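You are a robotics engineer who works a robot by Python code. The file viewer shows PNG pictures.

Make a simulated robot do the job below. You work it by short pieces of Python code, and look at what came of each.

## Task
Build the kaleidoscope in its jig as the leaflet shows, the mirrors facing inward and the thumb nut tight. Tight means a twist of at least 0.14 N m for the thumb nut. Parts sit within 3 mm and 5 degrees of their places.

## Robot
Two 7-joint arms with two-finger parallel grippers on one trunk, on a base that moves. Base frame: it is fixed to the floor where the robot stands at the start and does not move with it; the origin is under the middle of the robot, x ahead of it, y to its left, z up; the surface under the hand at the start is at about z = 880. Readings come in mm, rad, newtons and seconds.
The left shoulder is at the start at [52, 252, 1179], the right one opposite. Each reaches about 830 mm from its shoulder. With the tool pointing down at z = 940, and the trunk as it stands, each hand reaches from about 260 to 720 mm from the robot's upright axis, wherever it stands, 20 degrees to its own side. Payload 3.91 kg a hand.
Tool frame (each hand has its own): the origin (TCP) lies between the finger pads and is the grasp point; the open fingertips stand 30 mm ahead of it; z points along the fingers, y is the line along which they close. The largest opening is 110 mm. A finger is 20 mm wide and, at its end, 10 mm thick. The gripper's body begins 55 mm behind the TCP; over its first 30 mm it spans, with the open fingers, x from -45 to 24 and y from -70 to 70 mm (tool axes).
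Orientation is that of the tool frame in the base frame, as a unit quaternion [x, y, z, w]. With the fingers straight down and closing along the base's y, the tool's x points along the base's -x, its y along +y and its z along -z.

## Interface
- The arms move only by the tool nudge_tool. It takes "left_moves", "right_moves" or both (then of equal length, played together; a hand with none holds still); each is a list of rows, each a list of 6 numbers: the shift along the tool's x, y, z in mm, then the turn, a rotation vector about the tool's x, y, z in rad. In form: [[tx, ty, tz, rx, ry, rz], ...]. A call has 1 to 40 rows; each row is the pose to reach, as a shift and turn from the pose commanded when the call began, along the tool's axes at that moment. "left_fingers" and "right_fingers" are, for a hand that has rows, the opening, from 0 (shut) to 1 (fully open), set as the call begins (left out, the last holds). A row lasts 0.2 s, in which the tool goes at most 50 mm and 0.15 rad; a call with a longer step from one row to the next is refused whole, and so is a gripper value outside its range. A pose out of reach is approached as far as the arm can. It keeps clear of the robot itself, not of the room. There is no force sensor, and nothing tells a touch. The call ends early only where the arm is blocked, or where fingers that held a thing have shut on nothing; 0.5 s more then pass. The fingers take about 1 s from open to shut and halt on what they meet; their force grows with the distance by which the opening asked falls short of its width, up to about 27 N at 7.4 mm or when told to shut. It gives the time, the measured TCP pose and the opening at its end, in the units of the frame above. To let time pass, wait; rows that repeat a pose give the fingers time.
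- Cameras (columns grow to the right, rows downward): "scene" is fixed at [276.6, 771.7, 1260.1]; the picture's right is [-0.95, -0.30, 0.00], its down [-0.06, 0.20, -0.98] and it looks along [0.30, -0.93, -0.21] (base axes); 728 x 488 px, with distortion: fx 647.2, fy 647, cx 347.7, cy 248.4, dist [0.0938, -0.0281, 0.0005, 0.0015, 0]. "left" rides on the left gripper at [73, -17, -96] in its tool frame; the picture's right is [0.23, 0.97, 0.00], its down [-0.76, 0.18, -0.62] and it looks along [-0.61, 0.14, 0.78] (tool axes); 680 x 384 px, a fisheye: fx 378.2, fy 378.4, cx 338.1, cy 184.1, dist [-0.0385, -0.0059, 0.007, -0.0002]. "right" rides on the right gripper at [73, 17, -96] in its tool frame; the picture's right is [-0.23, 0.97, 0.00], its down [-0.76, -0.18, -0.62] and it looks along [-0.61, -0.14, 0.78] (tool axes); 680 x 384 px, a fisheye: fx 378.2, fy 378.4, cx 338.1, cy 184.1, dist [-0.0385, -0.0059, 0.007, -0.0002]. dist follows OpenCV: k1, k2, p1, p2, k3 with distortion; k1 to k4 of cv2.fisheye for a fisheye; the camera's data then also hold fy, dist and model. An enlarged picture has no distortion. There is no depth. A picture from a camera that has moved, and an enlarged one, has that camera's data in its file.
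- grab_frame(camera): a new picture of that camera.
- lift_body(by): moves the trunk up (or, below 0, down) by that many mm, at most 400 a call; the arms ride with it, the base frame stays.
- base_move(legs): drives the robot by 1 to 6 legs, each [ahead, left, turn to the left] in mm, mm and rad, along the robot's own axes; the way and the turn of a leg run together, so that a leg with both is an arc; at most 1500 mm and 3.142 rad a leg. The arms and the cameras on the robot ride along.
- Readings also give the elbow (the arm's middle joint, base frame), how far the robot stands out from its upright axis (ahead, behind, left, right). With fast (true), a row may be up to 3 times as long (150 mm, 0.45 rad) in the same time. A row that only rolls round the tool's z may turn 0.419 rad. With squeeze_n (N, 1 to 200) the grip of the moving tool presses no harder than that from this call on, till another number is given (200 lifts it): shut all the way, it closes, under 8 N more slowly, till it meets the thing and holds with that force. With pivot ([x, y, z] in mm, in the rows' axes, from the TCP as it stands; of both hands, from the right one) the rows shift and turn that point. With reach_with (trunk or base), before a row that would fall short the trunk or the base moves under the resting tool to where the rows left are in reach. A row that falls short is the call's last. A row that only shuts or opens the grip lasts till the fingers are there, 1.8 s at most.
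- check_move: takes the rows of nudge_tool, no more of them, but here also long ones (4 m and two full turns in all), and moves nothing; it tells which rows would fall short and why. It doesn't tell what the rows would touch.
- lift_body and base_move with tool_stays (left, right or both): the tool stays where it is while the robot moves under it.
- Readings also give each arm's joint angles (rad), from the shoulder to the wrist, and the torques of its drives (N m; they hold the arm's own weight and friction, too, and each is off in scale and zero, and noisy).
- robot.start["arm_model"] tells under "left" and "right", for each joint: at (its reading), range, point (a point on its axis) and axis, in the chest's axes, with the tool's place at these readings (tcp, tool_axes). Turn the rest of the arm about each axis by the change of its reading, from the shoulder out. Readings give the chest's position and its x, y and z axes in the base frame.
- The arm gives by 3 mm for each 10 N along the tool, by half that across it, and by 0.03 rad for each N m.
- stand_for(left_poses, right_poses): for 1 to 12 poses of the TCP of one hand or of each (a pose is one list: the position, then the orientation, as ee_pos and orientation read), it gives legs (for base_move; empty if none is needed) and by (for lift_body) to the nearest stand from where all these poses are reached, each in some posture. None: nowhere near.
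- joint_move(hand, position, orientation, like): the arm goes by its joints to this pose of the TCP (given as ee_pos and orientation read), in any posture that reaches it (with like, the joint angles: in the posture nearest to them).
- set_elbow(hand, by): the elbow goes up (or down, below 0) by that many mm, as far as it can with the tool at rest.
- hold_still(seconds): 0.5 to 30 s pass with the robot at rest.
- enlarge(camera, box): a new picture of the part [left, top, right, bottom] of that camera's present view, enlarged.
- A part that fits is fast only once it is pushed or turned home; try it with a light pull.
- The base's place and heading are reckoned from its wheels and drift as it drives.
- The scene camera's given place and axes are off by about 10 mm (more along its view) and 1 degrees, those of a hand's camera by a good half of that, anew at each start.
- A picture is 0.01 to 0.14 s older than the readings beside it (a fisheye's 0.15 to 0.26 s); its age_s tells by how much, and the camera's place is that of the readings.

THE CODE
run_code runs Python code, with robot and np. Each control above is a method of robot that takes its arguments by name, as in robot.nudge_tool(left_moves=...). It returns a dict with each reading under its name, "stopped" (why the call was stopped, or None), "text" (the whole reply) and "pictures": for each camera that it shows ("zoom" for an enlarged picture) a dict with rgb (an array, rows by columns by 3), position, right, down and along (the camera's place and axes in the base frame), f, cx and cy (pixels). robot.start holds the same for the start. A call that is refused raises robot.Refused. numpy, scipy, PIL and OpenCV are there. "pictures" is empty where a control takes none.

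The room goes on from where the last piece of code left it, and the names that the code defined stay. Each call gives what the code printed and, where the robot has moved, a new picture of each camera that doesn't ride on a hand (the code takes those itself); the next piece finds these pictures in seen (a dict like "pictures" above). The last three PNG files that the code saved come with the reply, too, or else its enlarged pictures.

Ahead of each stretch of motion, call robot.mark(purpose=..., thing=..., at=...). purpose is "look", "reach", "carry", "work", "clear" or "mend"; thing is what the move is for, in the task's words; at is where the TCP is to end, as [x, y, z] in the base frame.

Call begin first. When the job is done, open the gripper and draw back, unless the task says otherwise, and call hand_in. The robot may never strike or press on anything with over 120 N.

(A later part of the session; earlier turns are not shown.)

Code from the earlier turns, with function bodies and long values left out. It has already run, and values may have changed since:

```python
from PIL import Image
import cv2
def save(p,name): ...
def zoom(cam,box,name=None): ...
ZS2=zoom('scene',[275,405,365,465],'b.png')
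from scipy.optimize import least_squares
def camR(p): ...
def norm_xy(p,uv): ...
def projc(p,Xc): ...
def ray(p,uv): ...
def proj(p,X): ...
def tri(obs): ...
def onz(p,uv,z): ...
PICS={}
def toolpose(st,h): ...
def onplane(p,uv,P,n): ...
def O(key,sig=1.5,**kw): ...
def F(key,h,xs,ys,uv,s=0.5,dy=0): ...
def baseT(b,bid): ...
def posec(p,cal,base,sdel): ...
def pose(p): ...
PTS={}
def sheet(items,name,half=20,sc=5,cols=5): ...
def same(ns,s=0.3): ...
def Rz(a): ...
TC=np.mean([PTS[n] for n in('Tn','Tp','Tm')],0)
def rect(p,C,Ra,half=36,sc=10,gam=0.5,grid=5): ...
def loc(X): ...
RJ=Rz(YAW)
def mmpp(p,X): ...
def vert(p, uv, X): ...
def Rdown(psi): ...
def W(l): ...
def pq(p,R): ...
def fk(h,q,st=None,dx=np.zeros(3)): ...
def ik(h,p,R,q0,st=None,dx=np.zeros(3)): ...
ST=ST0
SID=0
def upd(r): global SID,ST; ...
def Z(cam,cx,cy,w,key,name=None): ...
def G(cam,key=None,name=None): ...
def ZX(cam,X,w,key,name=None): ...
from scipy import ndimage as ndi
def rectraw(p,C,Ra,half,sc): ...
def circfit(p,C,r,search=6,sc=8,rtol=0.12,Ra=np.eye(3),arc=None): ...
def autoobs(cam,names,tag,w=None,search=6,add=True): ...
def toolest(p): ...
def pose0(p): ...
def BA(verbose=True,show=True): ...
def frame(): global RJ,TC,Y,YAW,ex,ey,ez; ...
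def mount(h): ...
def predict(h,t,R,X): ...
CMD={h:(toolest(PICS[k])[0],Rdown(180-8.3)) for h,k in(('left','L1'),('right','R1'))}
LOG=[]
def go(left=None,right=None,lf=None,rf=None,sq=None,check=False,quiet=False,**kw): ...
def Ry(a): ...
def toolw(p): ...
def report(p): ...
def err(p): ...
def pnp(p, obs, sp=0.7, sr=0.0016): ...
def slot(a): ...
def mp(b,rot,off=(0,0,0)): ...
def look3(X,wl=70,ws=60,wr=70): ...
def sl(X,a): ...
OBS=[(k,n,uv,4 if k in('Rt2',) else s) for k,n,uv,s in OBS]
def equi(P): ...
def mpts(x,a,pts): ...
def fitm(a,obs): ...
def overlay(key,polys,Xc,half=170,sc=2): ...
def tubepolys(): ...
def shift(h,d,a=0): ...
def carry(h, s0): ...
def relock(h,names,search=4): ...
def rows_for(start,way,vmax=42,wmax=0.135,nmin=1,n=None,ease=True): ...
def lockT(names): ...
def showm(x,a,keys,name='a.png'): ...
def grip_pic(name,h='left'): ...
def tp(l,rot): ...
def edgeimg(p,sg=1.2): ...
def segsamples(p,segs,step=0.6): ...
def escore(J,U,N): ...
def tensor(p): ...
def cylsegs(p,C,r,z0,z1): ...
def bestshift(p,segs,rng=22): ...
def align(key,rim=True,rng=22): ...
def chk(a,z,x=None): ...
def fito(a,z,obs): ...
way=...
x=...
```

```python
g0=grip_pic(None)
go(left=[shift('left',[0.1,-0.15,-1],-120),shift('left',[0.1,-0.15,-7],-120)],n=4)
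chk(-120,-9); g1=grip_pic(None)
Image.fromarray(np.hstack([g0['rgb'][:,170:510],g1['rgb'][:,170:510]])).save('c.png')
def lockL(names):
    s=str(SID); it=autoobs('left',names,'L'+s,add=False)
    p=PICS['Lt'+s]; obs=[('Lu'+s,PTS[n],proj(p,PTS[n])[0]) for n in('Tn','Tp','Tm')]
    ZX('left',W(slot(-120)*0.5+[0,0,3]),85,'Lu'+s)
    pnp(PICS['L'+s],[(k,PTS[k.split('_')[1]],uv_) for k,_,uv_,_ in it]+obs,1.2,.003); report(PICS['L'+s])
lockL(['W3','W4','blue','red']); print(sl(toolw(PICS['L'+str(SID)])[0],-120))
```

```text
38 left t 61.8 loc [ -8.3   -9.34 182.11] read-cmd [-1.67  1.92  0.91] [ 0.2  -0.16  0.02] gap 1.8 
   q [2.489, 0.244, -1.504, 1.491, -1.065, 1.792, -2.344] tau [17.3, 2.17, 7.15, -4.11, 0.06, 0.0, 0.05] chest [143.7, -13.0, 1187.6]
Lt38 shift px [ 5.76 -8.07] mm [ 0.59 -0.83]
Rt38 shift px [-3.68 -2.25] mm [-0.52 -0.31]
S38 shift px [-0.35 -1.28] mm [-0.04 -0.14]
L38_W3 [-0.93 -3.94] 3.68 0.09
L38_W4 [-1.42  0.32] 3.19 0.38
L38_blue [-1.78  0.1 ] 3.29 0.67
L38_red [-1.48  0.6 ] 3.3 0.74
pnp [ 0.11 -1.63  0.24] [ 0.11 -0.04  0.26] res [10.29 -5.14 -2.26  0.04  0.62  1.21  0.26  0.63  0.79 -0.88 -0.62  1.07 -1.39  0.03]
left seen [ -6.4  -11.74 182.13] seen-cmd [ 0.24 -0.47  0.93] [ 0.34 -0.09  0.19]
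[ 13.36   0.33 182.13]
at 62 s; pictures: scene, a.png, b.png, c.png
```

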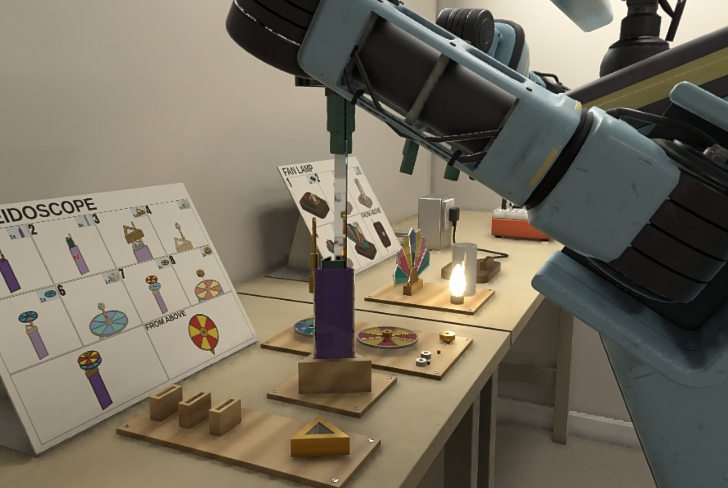

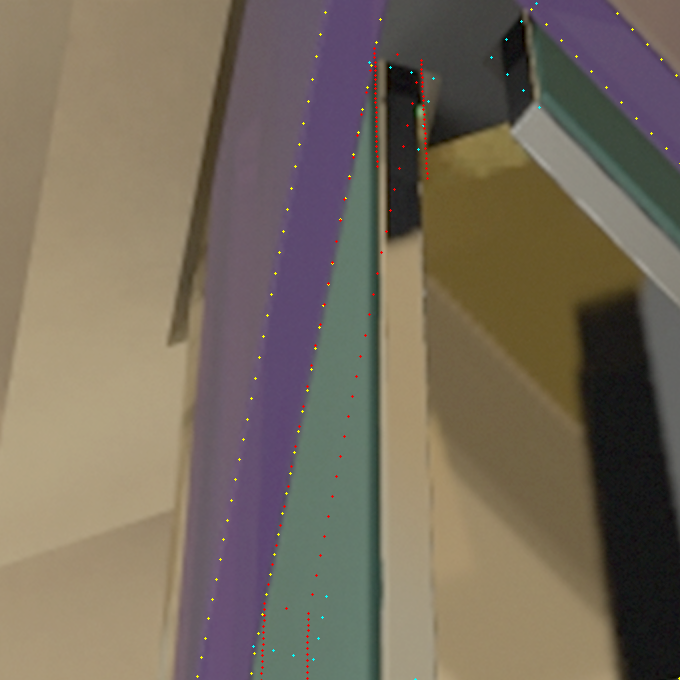

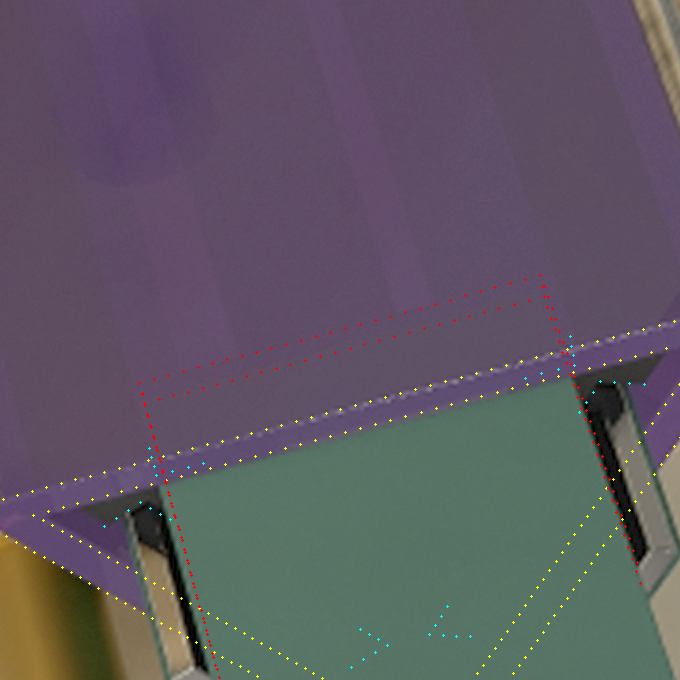

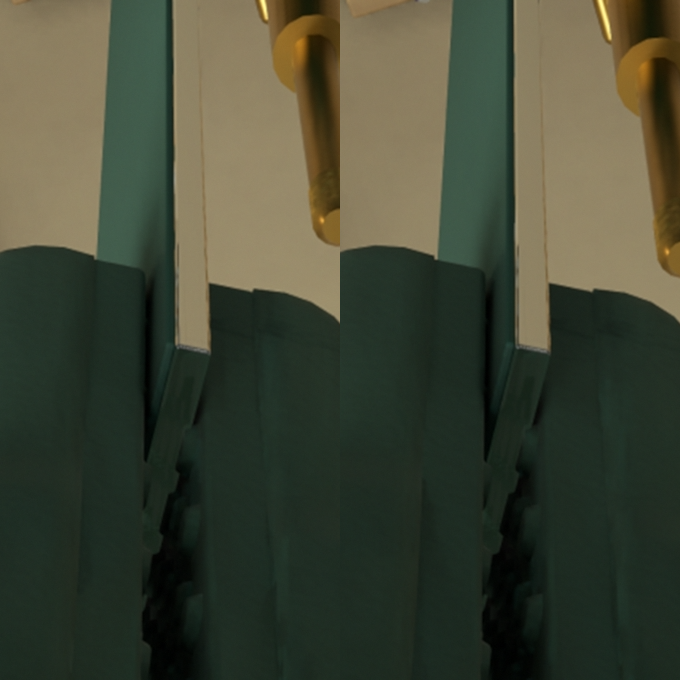

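```python
go(left=[shift('left',[-0.9,-0.1,-70],-120),shift('left',[-1.0,-0.2,-139],-120)],vmax=15)
s=str(SID); G('left','L'+s); G('right','R'+s); carry('right',10)
ZX('left',W([-3,-3,5]),170,'Lt'+s,'a.png'); ZX('scene',W([0,0,15]),70,'S'+s,'b.png'); ZX('right',W([0,0,12]),90,'Rt'+s,'c.png')
def lockrim(key):
    p=PICS[key]; c0=(p['cx'],p['cy']); align(key,rng=35); obs=[(key,PTS[n],proj(p,PTS[n])[0]) for n in('Tn','Tp','Tm')]; p['cx'],p['cy']=c0
    pnp(p,obs,1.2,.002); report(p)
lockrim('Lt'+s); print(sl(toolw(PICS['L'+s])[0],-120))
```

```text
39 left t 64.4 loc [ -6.83 -10.44  43.81] read-cmd [-0.52 -0.15  1.61] [ 0.2  -0.16  0.02] gap 1.8 
   q [2.292, 0.304, -1.63, 1.737, -1.253, 1.562, -2.243] tau [17.67, 1.49, 7.91, -2.95, -0.02, -0.13, 0.02] chest [143.8, -13.0, 1187.5]
Lt39 shift px [20.23  8.52] mm [2.19 0.92]
pnp [-1.25 -1.47 -0.87] [-0.03  0.05 -0.1 ] res [ 1.05  0.31 -0.13 -0.33 -1.55 -0.15]
left seen [ -8.11 -12.1   42.13] seen-cmd [-1.8  -1.8  -0.07] [ 0.18 -0.06 -0.09]
[14.53 -0.97 42.13]
at 64 s; pictures: scene, a.png, b.png, c.png
```

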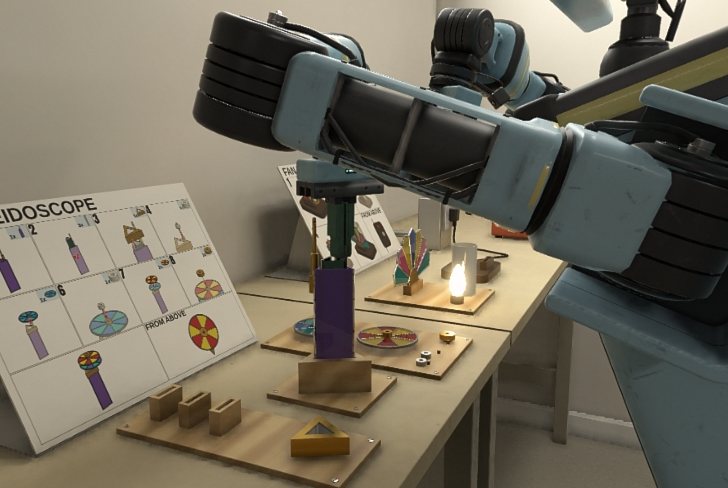

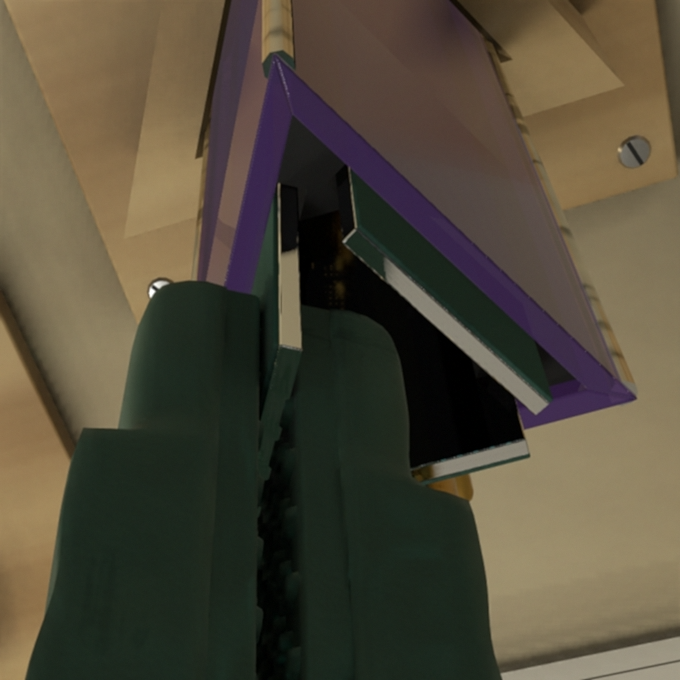

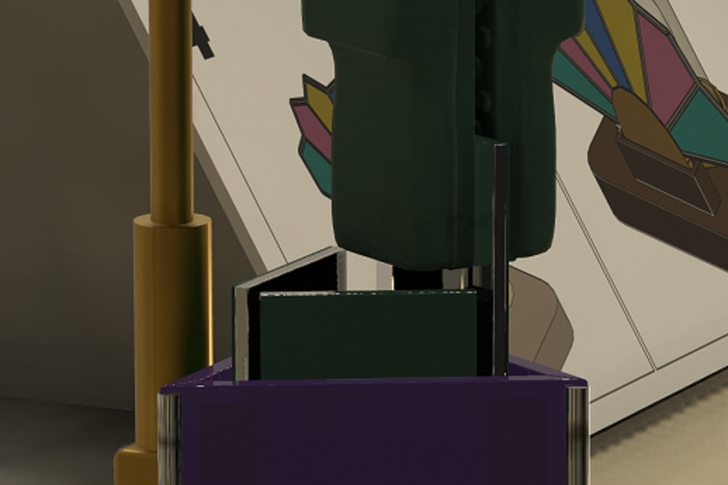

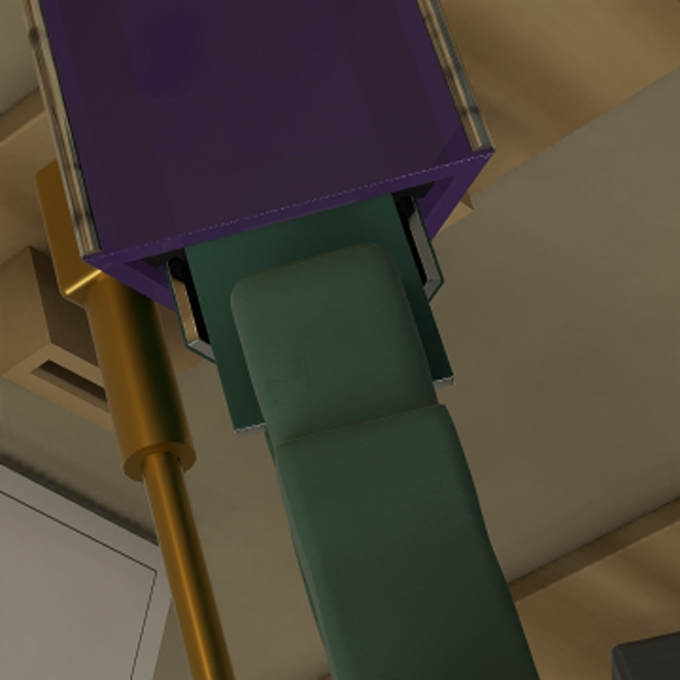

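```python
go(left=[shift('left',[0,0,-9.5],-120)],n=4)
assert abs(loc(ST['left_ee_pos'])[2]-loc(CMD['left'][0])[2]-1)<2 and ST['left_joint torques'][0]>16.3
robot.mark(purpose='clear',thing='third mirror',at=W([-8,-12,65]).round().tolist())
go(left=[shift('left',[1.3,0,0],-120)],lf=6,n=3,ease=False)
go(left=[shift('left',[0,0,32],-120)],n=4)
s=str(SID); G('left','L'+s); G('right','R'+s); carry('right',10)
ZX('left',W([-3,-3,5]),170,'Lt'+s,'a.png'); ZX('scene',W([0,0,15]),70,'S'+s,'b.png'); ZX('right',W([0,0,12]),90,'Rt'+s,'c.png');
```

```text
40 left t 65.3 loc [-6.8  -9.93 33.61] read-cmd [-0.5   0.36  0.91] [ 0.11 -0.02  0.02] gap 1.8 
   q [2.292, 0.304, -1.655, 1.749, -1.258, 1.536, -2.241] tau [18.43, 1.5, 7.96, -2.9, 0.0, -0.09, 0.07] chest [143.7, -13.0, 1187.2]
41 left t 66.5 loc [ -7.23 -11.82  33.51] read-cmd [-0.28 -0.39  0.81] [ 0.11 -0.02  0.02] gap 5.1 
   q [2.29, 0.302, -1.655, 1.747, -1.258, 1.536, -2.239] tau [17.7, 0.66, 8.32, -3.13, 0.02, -0.05, 0.08] chest [143.8, -13.0, 1187.3]
42 left t 67.6 loc [ -7.98 -10.21  67.21] read-cmd [-1.02  1.22  2.51] [ 0.11 -0.02  0.02] gap 5.1 
   q [2.33, 0.297, -1.611, 1.71, -1.211, 1.592, -2.255] tau [18.16, 0.78, 7.9, -3.42, 0.07, -0.02, 0.0] chest [143.8, -13.0, 1187.3]
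at 68 s; pictures: scene, a.png, b.png, c.png
```

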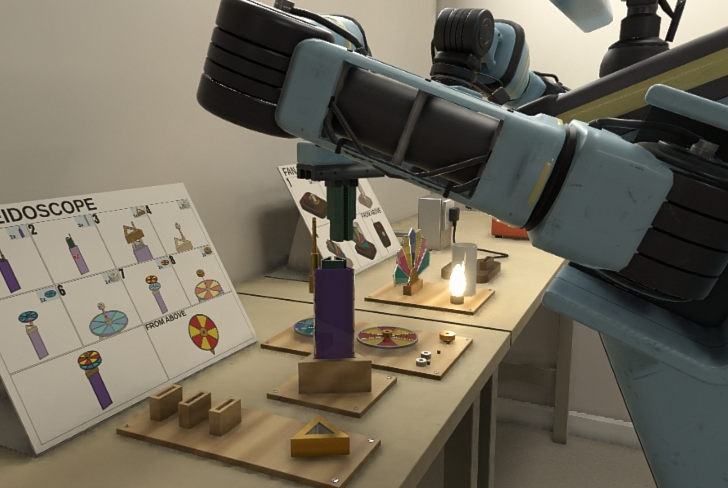

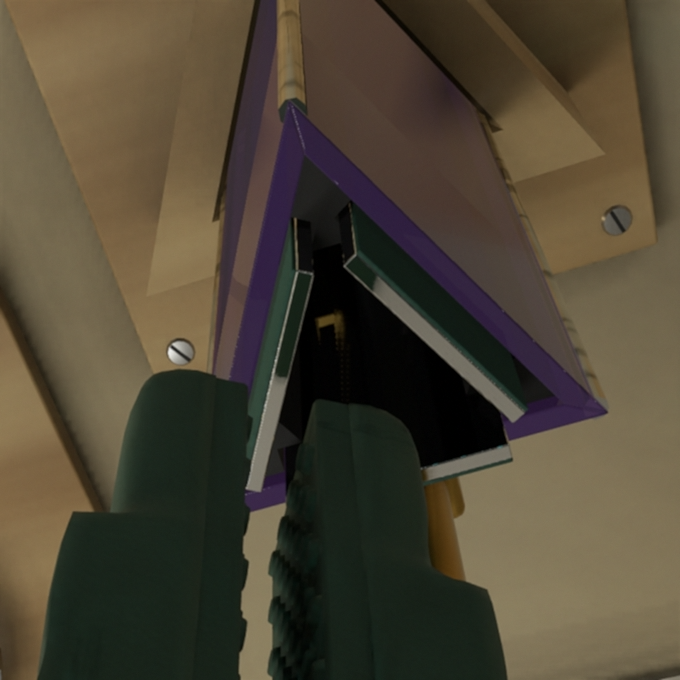

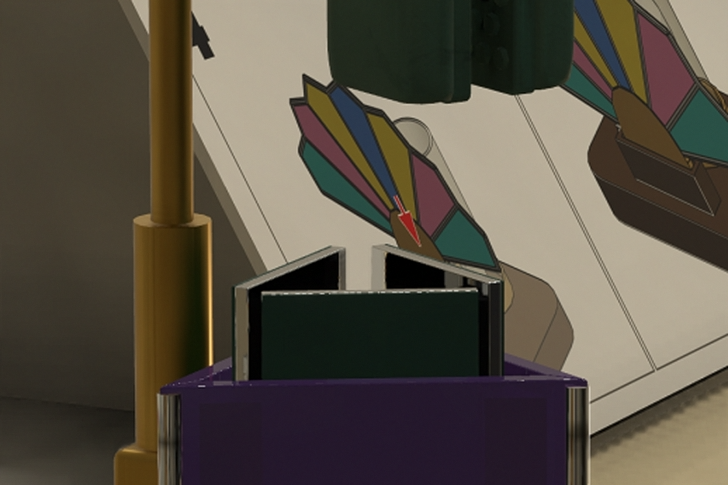

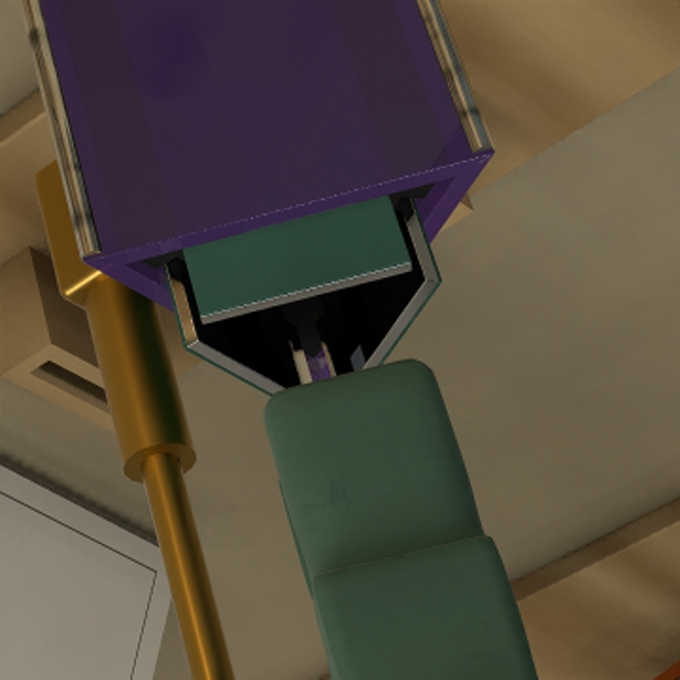

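```python
CC=np.mean([PTS[n] for n in('Cn','Cp','Cm')],0); print(loc(CC),[np.linalg.norm(PTS[n]-CC) for n in('Cn','Cp','Cm')],[np.degrees(np.arctan2(*((PTS[n]-CC)@RJ)[1::-1])) for n in('Cn','Cp','Cm')])
print('bottom',loc(vert(ZS2,(130,417),PTS['Cp'])),loc(vert(ZS2,(603,400),PTS['Cn'])),loc(PTS['M1']))
gc=loc(CC)+9.34*np.array([0.5,0.866,0])
robot.mark(purpose='reach',thing='cap',at=W(gc+[0,0,14]).round().tolist())
E=RJ@np.array([-0.3,0,0.5])
way=[tp((-40,90,55),-120),tp(gc+[0,0,110],-120),tp(gc+[0,0,42],-120)]
go(left=way,lf=72,vmax=38)
s=str(SID); G('left','L'+s,'c.png'); ZX('left',CC,230,'Lc'+s,'a.png'); ZX('scene',CC+[0,0,10],130,'S'+s,'b.png')
print(s,proj(PICS['Lc'+s],[PTS[n] for n in('Cn','Cp','Cm')]))
```

```text
[ -64.71  162.58 -148.5 ] [np.float64(37.275179217743315), np.float64(37.415238931010364), np.float64(37.388730008345625)] [np.float64(179.93396083961758), np.float64(60.010724688275715), np.float64(-60.213473756475366)]
bottom [ -46.01  194.99 -169.33] [-102.21  162.52 -169.53] [-110.9   123.73 -169.5 ]
43 left t 70.2 loc [ -61.25  170.7  -106.69] read-cmd [-1.51  0.03  0.3 ] [ 0.18 -0.27  0.02] gap 71.9 
   q [2.059, 0.887, -1.834, 2.234, -1.634, 1.388, -2.321] tau [13.78, -0.14, 6.84, -0.45, -0.06, -0.15, 0.02] chest [144.2, -13.4, 1189.0]
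43 [[255.99  87.78]
 [596.18 391.8 ]
 [213.84 495.  ]]
at 70 s; pictures: scene, c.png, a.png, b.png
```

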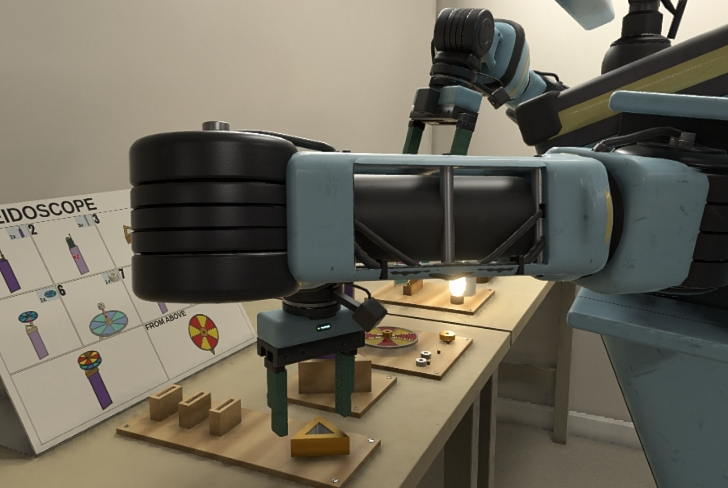

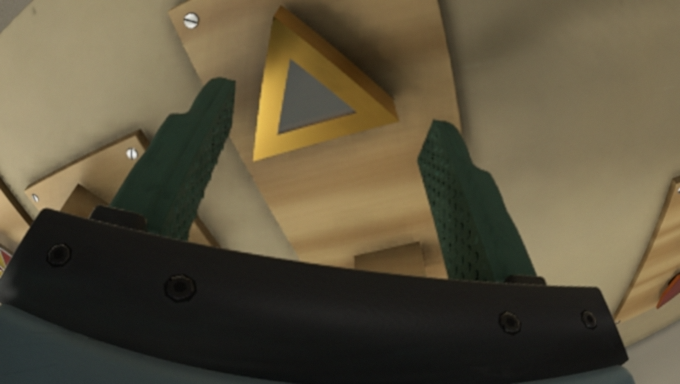

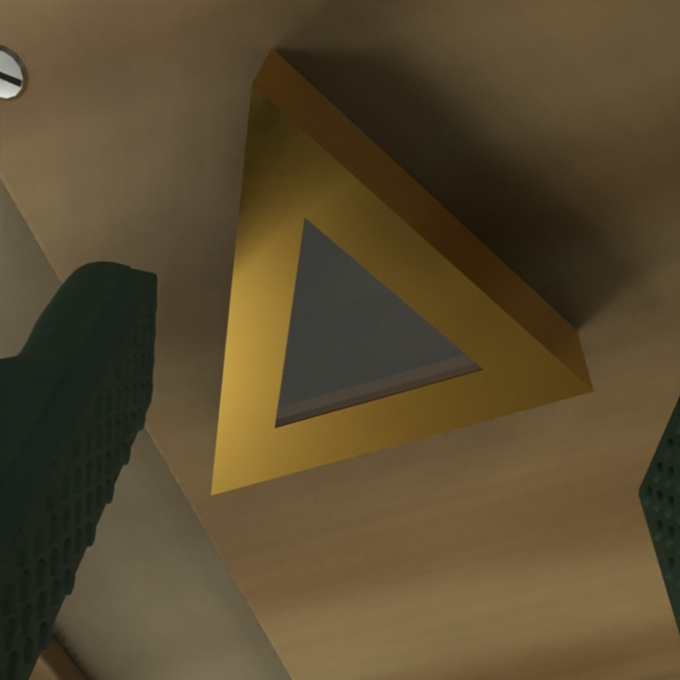

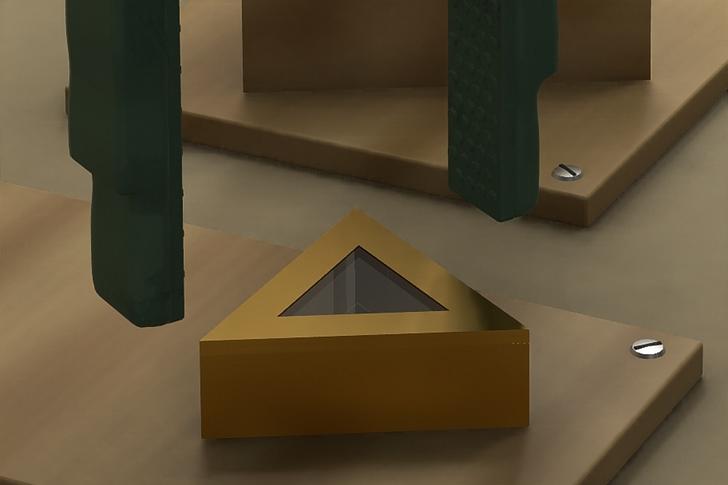

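```python
O('Lc43',Cn=(253,85),Cp=(594,391),Cm=(211,495)); it=autoobs('left',['M1','J2'],'L43',search=3)
pnp(PICS['L43'],[(k,PTS[n],uv) for k,n,uv,s in OBS if PICS[k]['sid']==43 and PICS[k]['cam']=='left'],1.2,.002); report(PICS['L43'])
E=err(PICS['L43'])
go(left=[tp(gc+[0,0,12.5],-120)],n=4)
go(left=[CMD['left']],lf=0,sq=18,nmin=3)
s=str(SID); G('left','L'+s); ZX('left',CC,260,'Lc'+s,'a.png'); ZX('scene',CC,130,'S'+s,'b.png');
```

```text
L43_M1 [-0.3  -0.38] 3.19 0.64
L43_J2 [-0.43 -0.64] 3.19 0.53
pnp [ 0.33  0.07 -0.16] [0.06 0.01 0.06] res [-0.18  0.97 -0.11  0.35 -0.1  -0.11 -0.33 -0.85  0.73  0.34]
left seen [ -59.83  170.48 -107.92] seen-cmd [-0.09 -0.19 -0.93] [ 0.23 -0.22  0.03]
44 left t 71.4 loc [ -60.45  171.42 -133.29] read-cmd [-0.49  0.56  1.78] [ 0.18 -0.27  0.02] gap 71.9 
   q [2.002, 0.876, -1.862, 2.215, -1.705, 1.351, -2.318] tau [14.16, -0.51, 7.32, -0.02, -0.09, -0.1, 0.04] chest [144.2, -13.4, 1189.0]
45 left t 72.8 loc [ -60.45  171.42 -133.39] read-cmd [-0.49  0.56  1.68] [ 0.18 -0.27  0.02] gap 56.1 
   q [2.002, 0.876, -1.862, 2.215, -1.705, 1.351, -2.318] tau [14.54, -0.24, 7.46, -0.16, -0.02, -0.06, 0.05] chest [144.2, -13.4, 1189.0]
at 73 s; pictures: scene, a.png, b.png
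```

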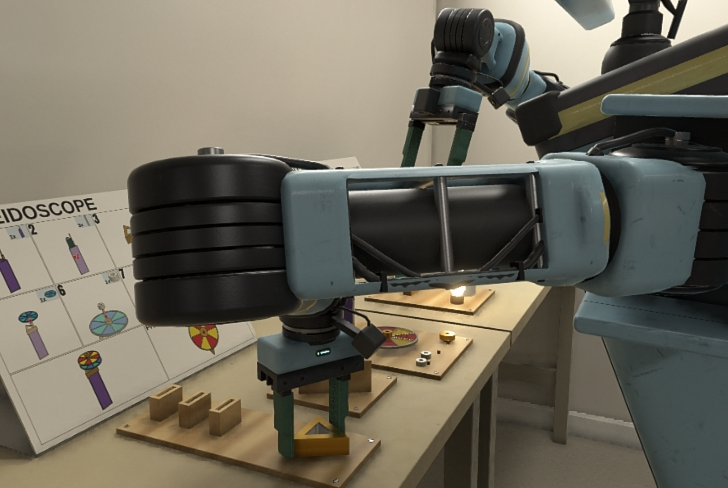

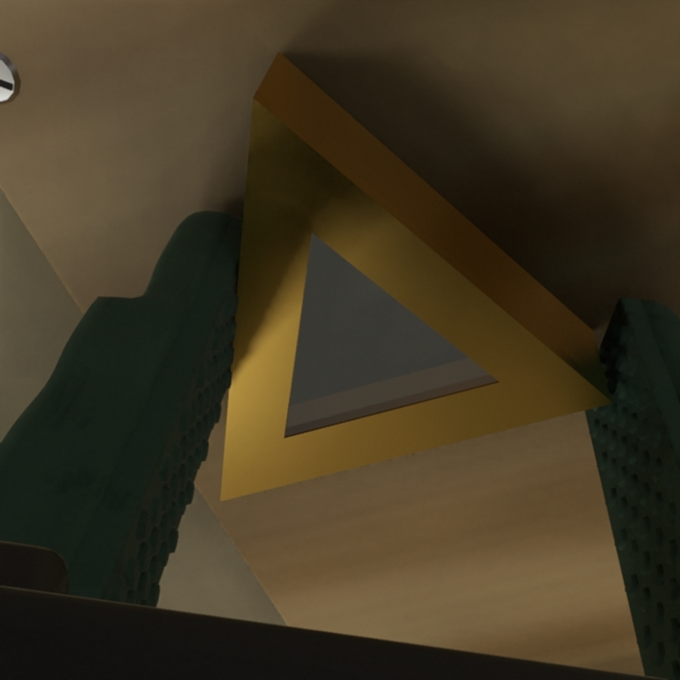

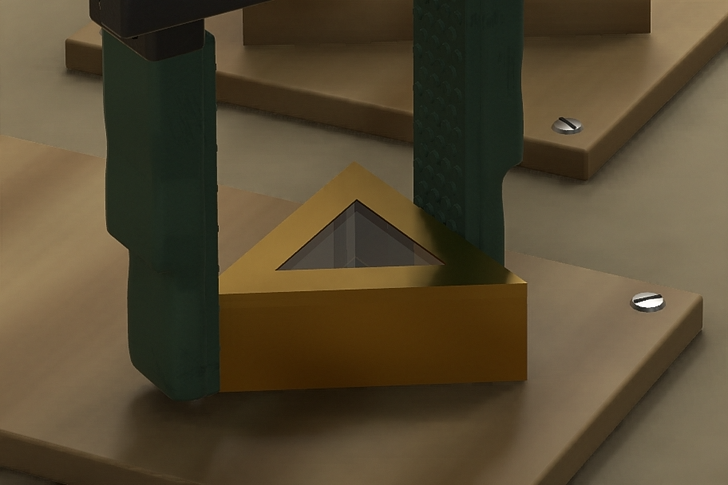

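```python
robot.mark(purpose='carry',thing='cap',at=W([4.7,8.1,27]).round().tolist())
E=RJ@np.array([-0.2,0,0.3]); CB=34.3
def cp(b): return tp(np.array(b)+[4.67,8.09,CB],-120)
go(left=[shift('left',[0,0,40]),cp((-45,115,-25)),cp((-20,65,22)),cp((-4,10,22)),cp((0,0,17)),cp((0,0,4))],vmax=30)
CR=37.36
def cappts(x,z): return np.array([W([x[0]+CR*np.cos(a),x[1]+CR*np.sin(a),x[2]+z]) for a in np.radians(np.array([180,60,300,180])+x[3])])
def chkcap(x):
    s=str(SID); G('left','L'+s); G('right','R'+s); carry('right',10); X=W([0,0,8])
    ZX('left',X,250,'Lt'+s); ZX('scene',X,70,'S'+s); ZX('right',X,90,'Rt'+s); showcap(x)
def showcap(x):
    s=str(SID); pl=tubepolys()[:1]+[(cappts(x,0),(255,0,0)),(cappts(x,21),(0,255,255))]
    for k,nm in zip(('Lt','Rt','S'),('a.png','b.png','c.png')):
        p=PICS[k+s]; t=(255*(p['rgb']/255.)**0.65).astype(np.uint8)
        for X,col in pl+[(np.array(g),(255,255,0)) for g in cylsegs(p,PTS['Ps'],5.14,TC[2]-8,TC[2]+15.7)]:
            for A_,B_ in zip(X[:-1],X[1:]):
                for q in proj(p,np.linspace(A_,B_,30)): cv2.circle(t,(int(round(q[0])),int(round(q[1]))),1,col,-1)
        Image.fromarray(t).save(nm)
chkcap([0,0,4,0])
```

```text
46 left t 75.6 loc [ 3.42  8.64 39.41] read-cmd [-1.45  0.55  1.41] [ 0.09 -0.13  0.02] gap 56.1 
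   q [2.281, 0.349, -1.635, 1.74, -1.271, 1.567, -2.286] tau [18.13, 1.34, 8.01, -2.99, -0.01, -0.13, -0.01] chest [143.1, -14.5, 1186.4]
at 76 s; pictures: scene, a.png, b.png, c.png
```

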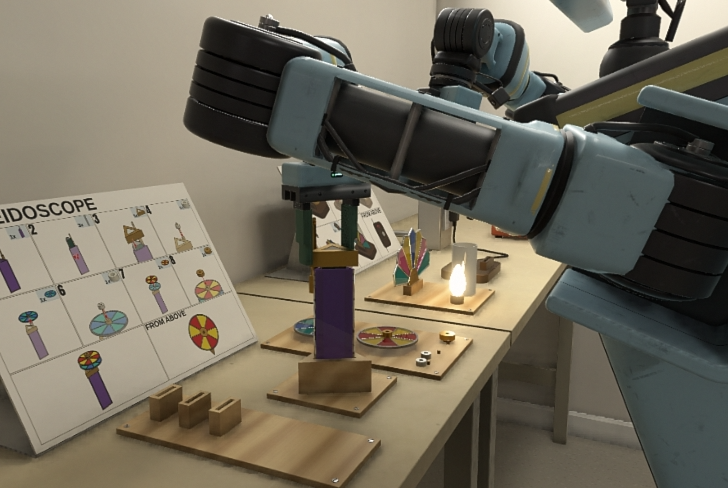

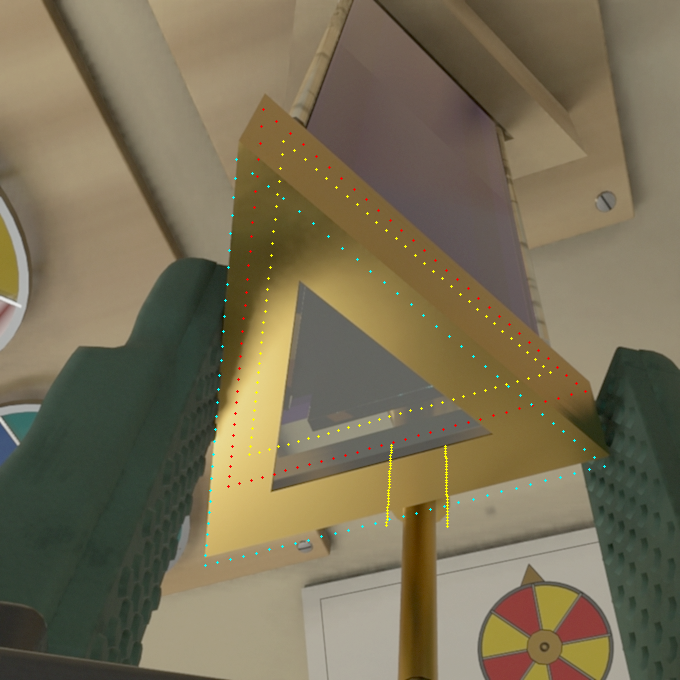

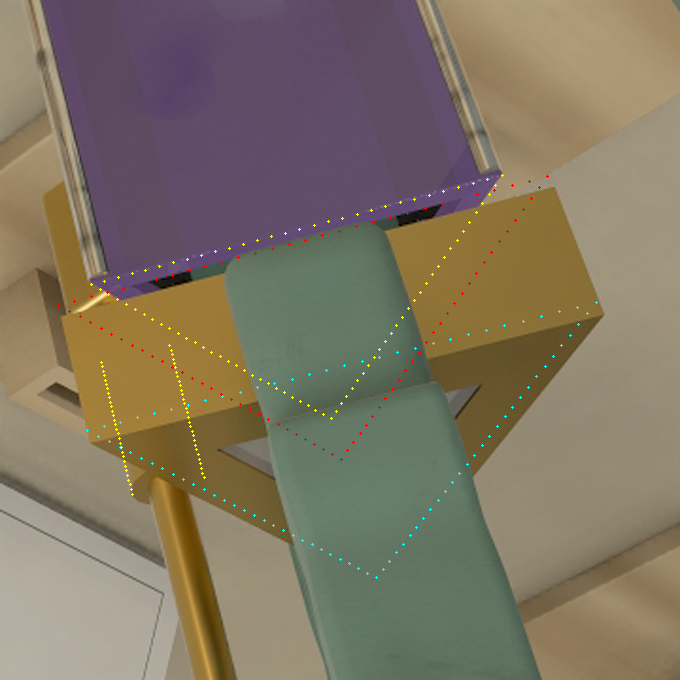

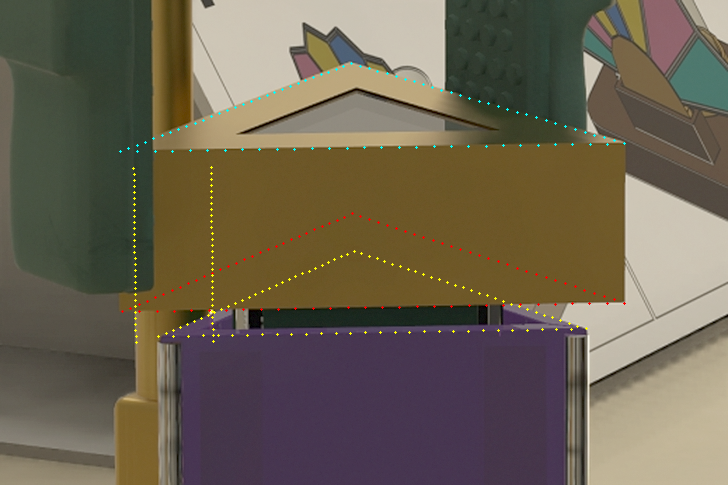

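```python
def regto(key,ref,Xc,half=(45,45)):
    # pixel shift of the patch round Xc in picture key against picture ref (same camera, nearly same place)
    p,q=PICS[key],PICS[ref]; c,R=pose(p); Ra=np.array([R[:,1],R[:,0],R[:,2]]).T; mm=mmpp(p,Xc); sc=1/mm
    a=rectraw(p,Xc,Ra,(half[0]+20)*mm,sc); b=rectraw(q,Xc,Ra,(half[0]+20)*mm,sc)[20:-20,20:-20]
    f=lambda t: ndi.gaussian_gradient_magnitude(np.log(t.astype('f4')+12),(1.2,1.2,0))**0.5
    m=cv2.matchTemplate(f(a),f(b),cv2.TM_CCOEFF_NORMED); i,j=np.unravel_index(m.argmax(),m.shape)
    sub=lambda v: 0.5*(v[0]-v[2])/(v[0]-2*v[1]+v[2])
    return np.array([j+sub(m[i,j-1:j+2])-20,i+sub(m[i-1:i+2,j])-20]),m.max()
pk=[('Rt46',(502,173)),('Rt46',(91,279)),('Rt46',(555,187)),('Rt46',(62,317)),('Rt46',(604,314)),('Rt46',(89,442)),('S46',(626,142)),('S46',(624,302)),('S46',(120,310)),('S46',(353,61))]
sheet([(k,'',np.array(uv,float),None) for k,uv in pk],'a.png',half=14,sc=7)
print(proj(PICS['Rt46'],[PTS['Tn'],PTS['Tm']]))
for X in (W([-32,0,-8]),W([16,-27.6,-8]),W([28.8,0,35])): print(regto('Rt46','Rt10',X))
for X in (W([-32,0,-8]),W([16,27.6,-8]),W([28.8,0,-14])): print(regto('S46','S10',X))
```

```text
[[501.43 175.  ]
 [ 90.55 284.79]]
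(array([-1.65, -3.27]), np.float32(0.9876247))
(array([-1.25, -2.13]), np.float32(0.98892343))
(array([2.13, 8.58]), np.float32(0.93660736))
(array([0.65, 0.28]), np.float32(0.98894614))
(array([0.17, 0.76]), np.float32(0.98524123))
(array([0.18, 1.08]), np.float32(0.9836281))
at 76 s; pictures: a.png
```

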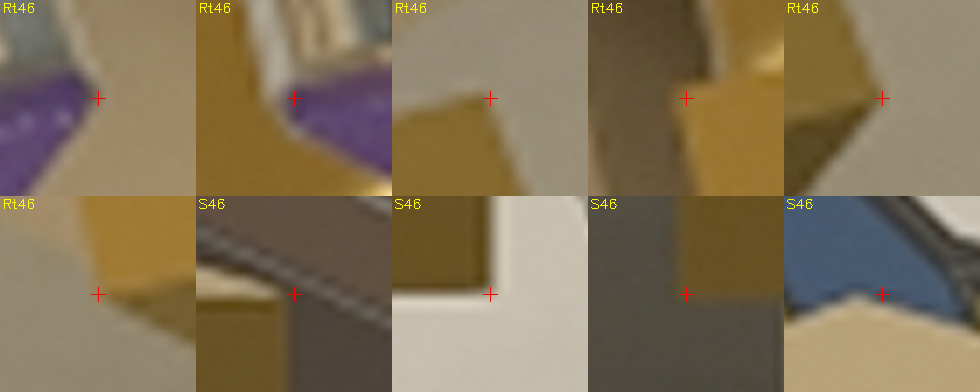

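```python
def fitcap(obs,sh):
    def f(x): return np.concatenate([proj(PICS[k],cappts(x,z)[i])[0]+sh[k[0]]-uv for k,i,z,uv in obs])
    s=least_squares(f,[0,0,4,0.]); print('cap',s.x,s.fun); return s.x
x=fitcap([('Rt46',0,0,(554,186)),('Rt46',2,0,(60.3,316)),('Rt46',0,21,(603.5,314)),('Rt46',2,21,(90,441.5)),('S46',0,21,(625.3,142.3)),('S46',0,0,(624,301.5)),('S46',1,0,(119,310)),('S46',2,21,(350,61))],{'R':np.array([-1.45,-2.7]),'S':np.array([0.3,-0.5])})
go(left=[shift('left',[-x[0],-x[1],-1]),shift('left',[-x[0],-x[1],1.0-x[2]])],n=3)
chkcap([0,0,1,0]); s=str(SID)
d=np.mean([regto('Rt'+s,'Rt10',X)[0] for X in (W([-32,0,-10]),W([16,-27.6,-10]))],0); print(d)
PICS['Rt'+s]['cx']+=d[0]; PICS['Rt'+s]['cy']+=d[1]; showcap([0,0,1,0])
```

```text
cap [-0.08  1.44  4.88  0.36] [-1.12 -4.42  4.46 -4.3  -1.4  -5.82  3.63 -4.38 -4.03 -4.42 -3.15 -4.08 -1.08 -2.97 -5.1  -2.99]
47 left t 76.3 loc [ 4.25  5.73 35.21] read-cmd [-0.7  -0.93  1.09] [ 0.18 -0.27  0.02] gap 56.1 
   q [2.272, 0.346, -1.639, 1.74, -1.278, 1.562, -2.281] tau [18.27, 0.64, 8.18, -3.16, -0.04, -0.14, 0.07] chest [143.1, -14.7, 1186.4]
[-2.02 -3.7 ]
at 76 s; pictures: scene, a.png, b.png, c.png
```

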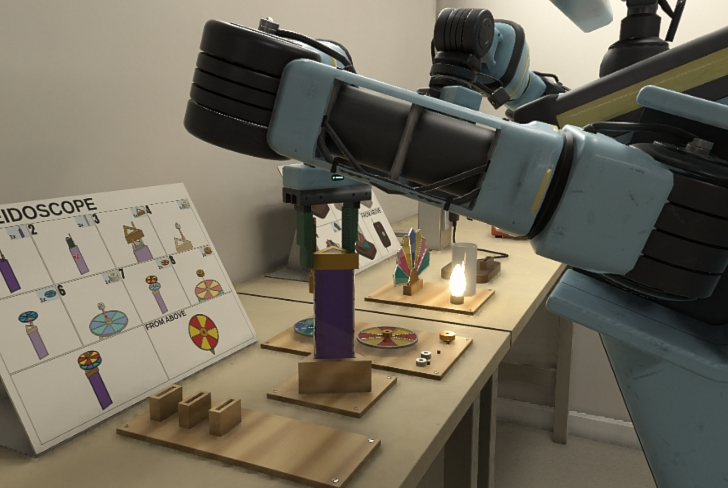

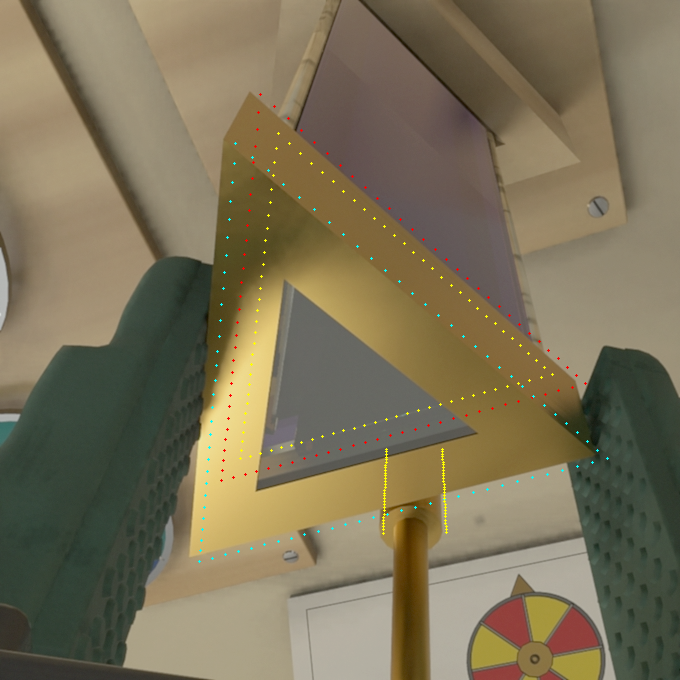

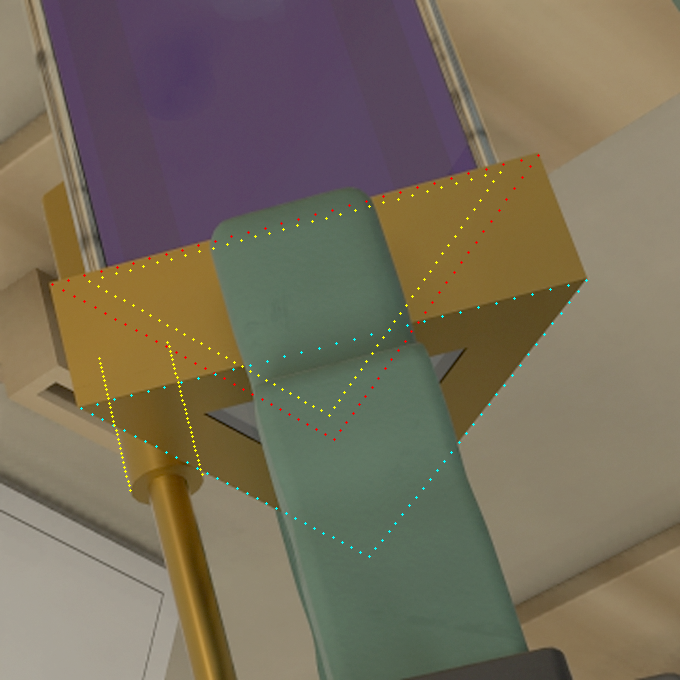

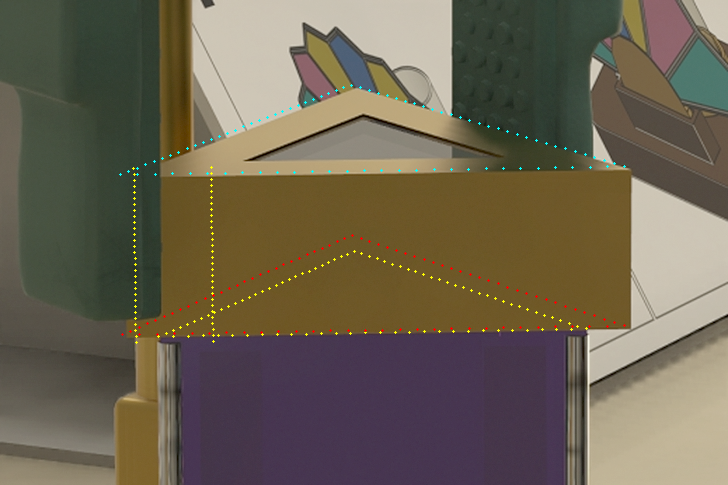

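```python
s=str(SID); PICS['old']=PICS['Rt'+s]
chkcap([0,0,0.6,0]); 
print('cap corner shift',regto('Rt'+s,'old',cappts([0,0,1,0],21)[0]),'tube',regto('Rt'+s,'old',W([28.8,0,15])), PICS['Rt'+s]['age_s'])
d=regto('Rt'+s,'Rt10',W([28.8,0,16]),(35,35)); print(d)
PICS['Rt'+s]['cx']+=d[0][0]; PICS['Rt'+s]['cy']+=d[0][1]; showcap([0,0,0.6,0])
```

```text
cap corner shift (array([-1.91, -3.76]), np.float32(0.9996063)) tube (array([-2.08, -3.61]), np.float32(0.9991379)) 0.199
(array([-1.32, -2.4 ]), np.float32(0.8710975))
at 76 s; pictures: a.png, b.png, c.png
```

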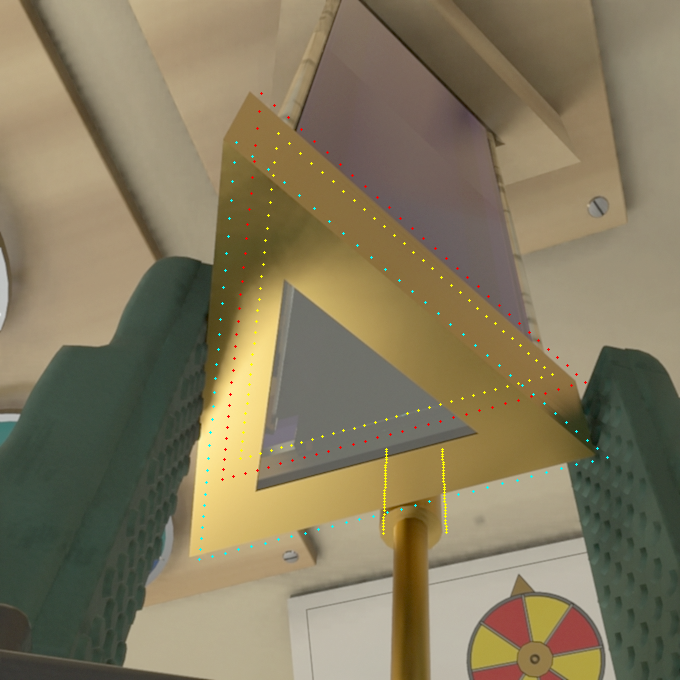

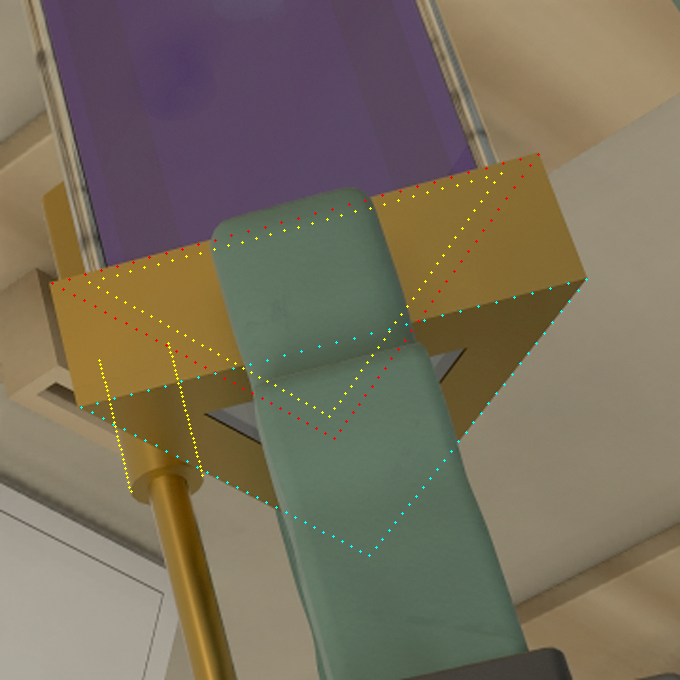

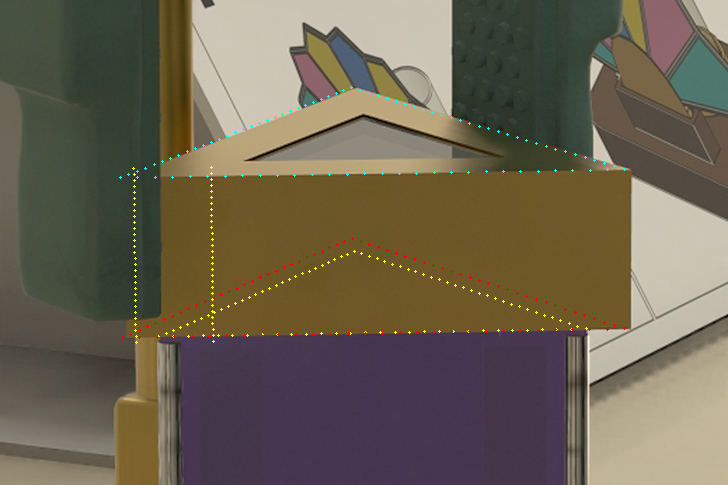

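```python
def rowsgo(h,ds,**kw):
    t0,R0_=CMD[h]; rows=[[float(v) for v in np.r_[R0_.T@RJ@np.array(d,float),0,0,0]] for d in ds]
    r=upd(robot.nudge_tool(**{h+'_moves':rows},**kw)); CMD[h]=shift(h,ds[-1]); t,R=toolpose(r,h); LOG.append((SID,h,CMD[h],r))
    print(SID,h,'t',r['time'],'loc',loc(t),'read-cmd',(t-CMD[h][0])@RJ,'gap',r[h+'_finger_gap'],'tau',r[h+'_joint torques']); return r
rowsgo('left',[(0.45,0.8,0),(0.45,0.8,-0.5),(0.45,0.8,-2.5),(0.45,0.8,-4.3),(0.45,0.8,-4.5)])
chkcap([0,0,-3.9,0])
```

```text
48 left t 77.5 loc [ 4.71  8.82 30.01] read-cmd [-0.69  1.37  0.39] gap 56.1 tau [18.03, 0.91, 7.81, -2.9, -0.06, -0.15, -0.01]
at 78 s; pictures: scene, a.png, b.png, c.png
```

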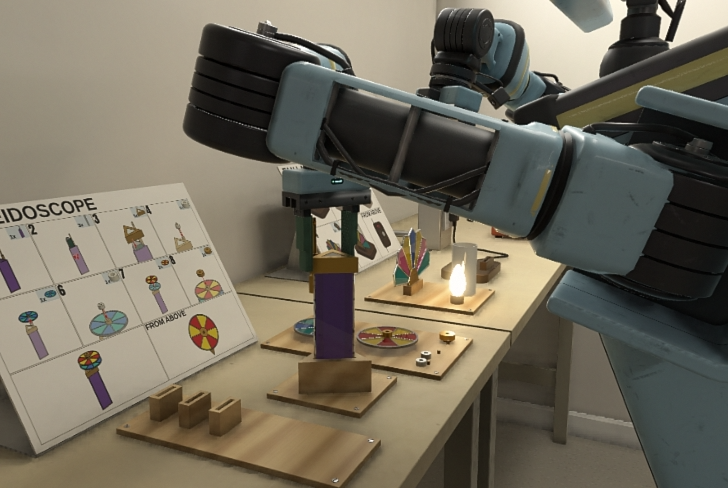

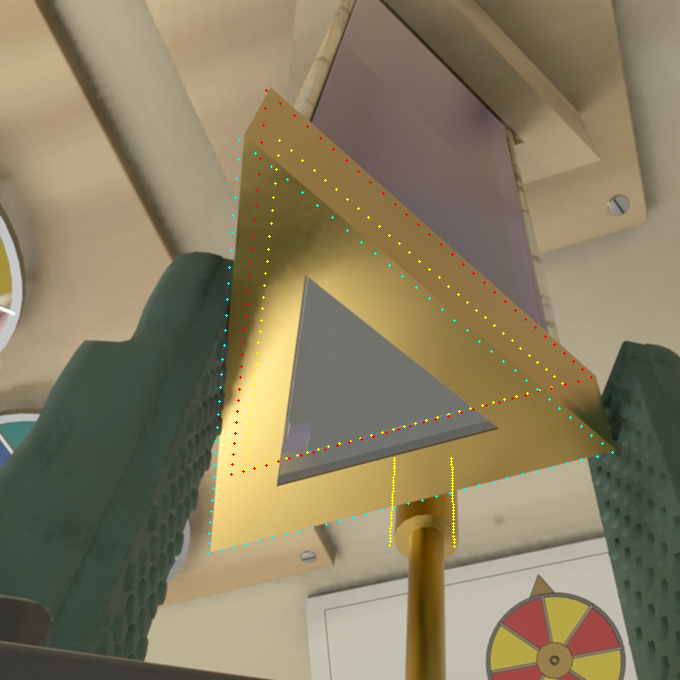

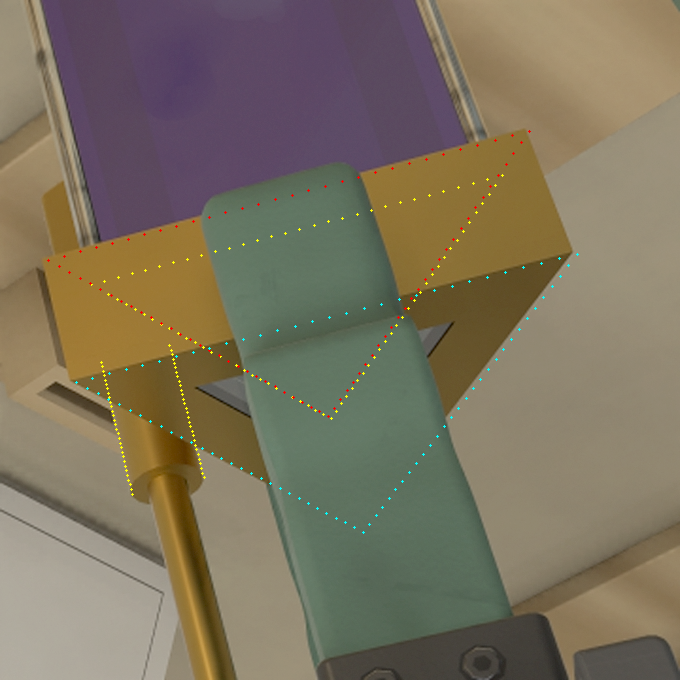

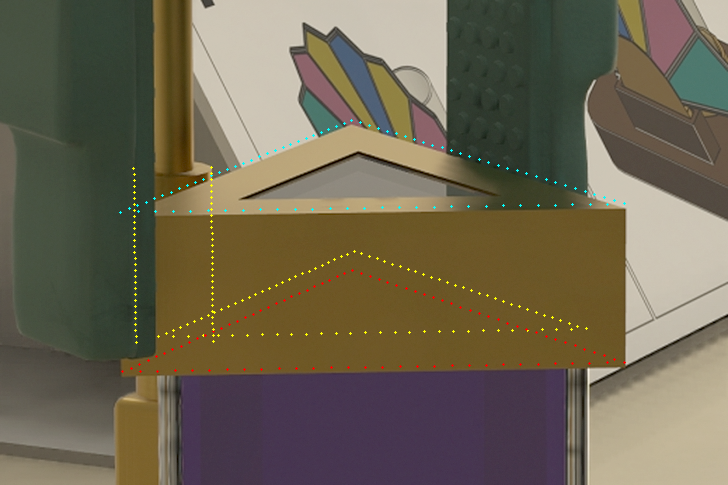

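```python
robot.mark(purpose='work',thing='cap',at=W([5,8,26]).round().tolist())
rowsgo('left',[(0,0,-2.5),(0,0,-5),(0,0,-7),(0,0,-8.3),(0,0,-8.5)],squeeze_n=27)
chkcap([0,0,-7.7,0])
def capz():
    p=PICS['S'+str(SID)]; X=cappts([0,0,-7.7,0],0); X2=cappts([0,0,-7.7,0],21)
    d=bestshift(p,[(X[0],X[1]),(X2[0],X2[1]),(X[0],X2[0])],30); print('cap bottom z',-7.7-d[1]*mmpp(p,TC)/0.97,'side',d[0]*mmpp(p,TC))
capz()
```

```text
49 left t 78.6 loc [ 4.15  8.54 28.71] read-cmd [-1.25  1.09  7.59] gap 55.4 tau [12.75, -0.76, 4.6, -1.75, -0.01, -0.28, 0.05]
cap bottom z -6.909200849307108 side 0.4019610243207279
at 79 s; pictures: scene, a.png, b.png, c.png
```

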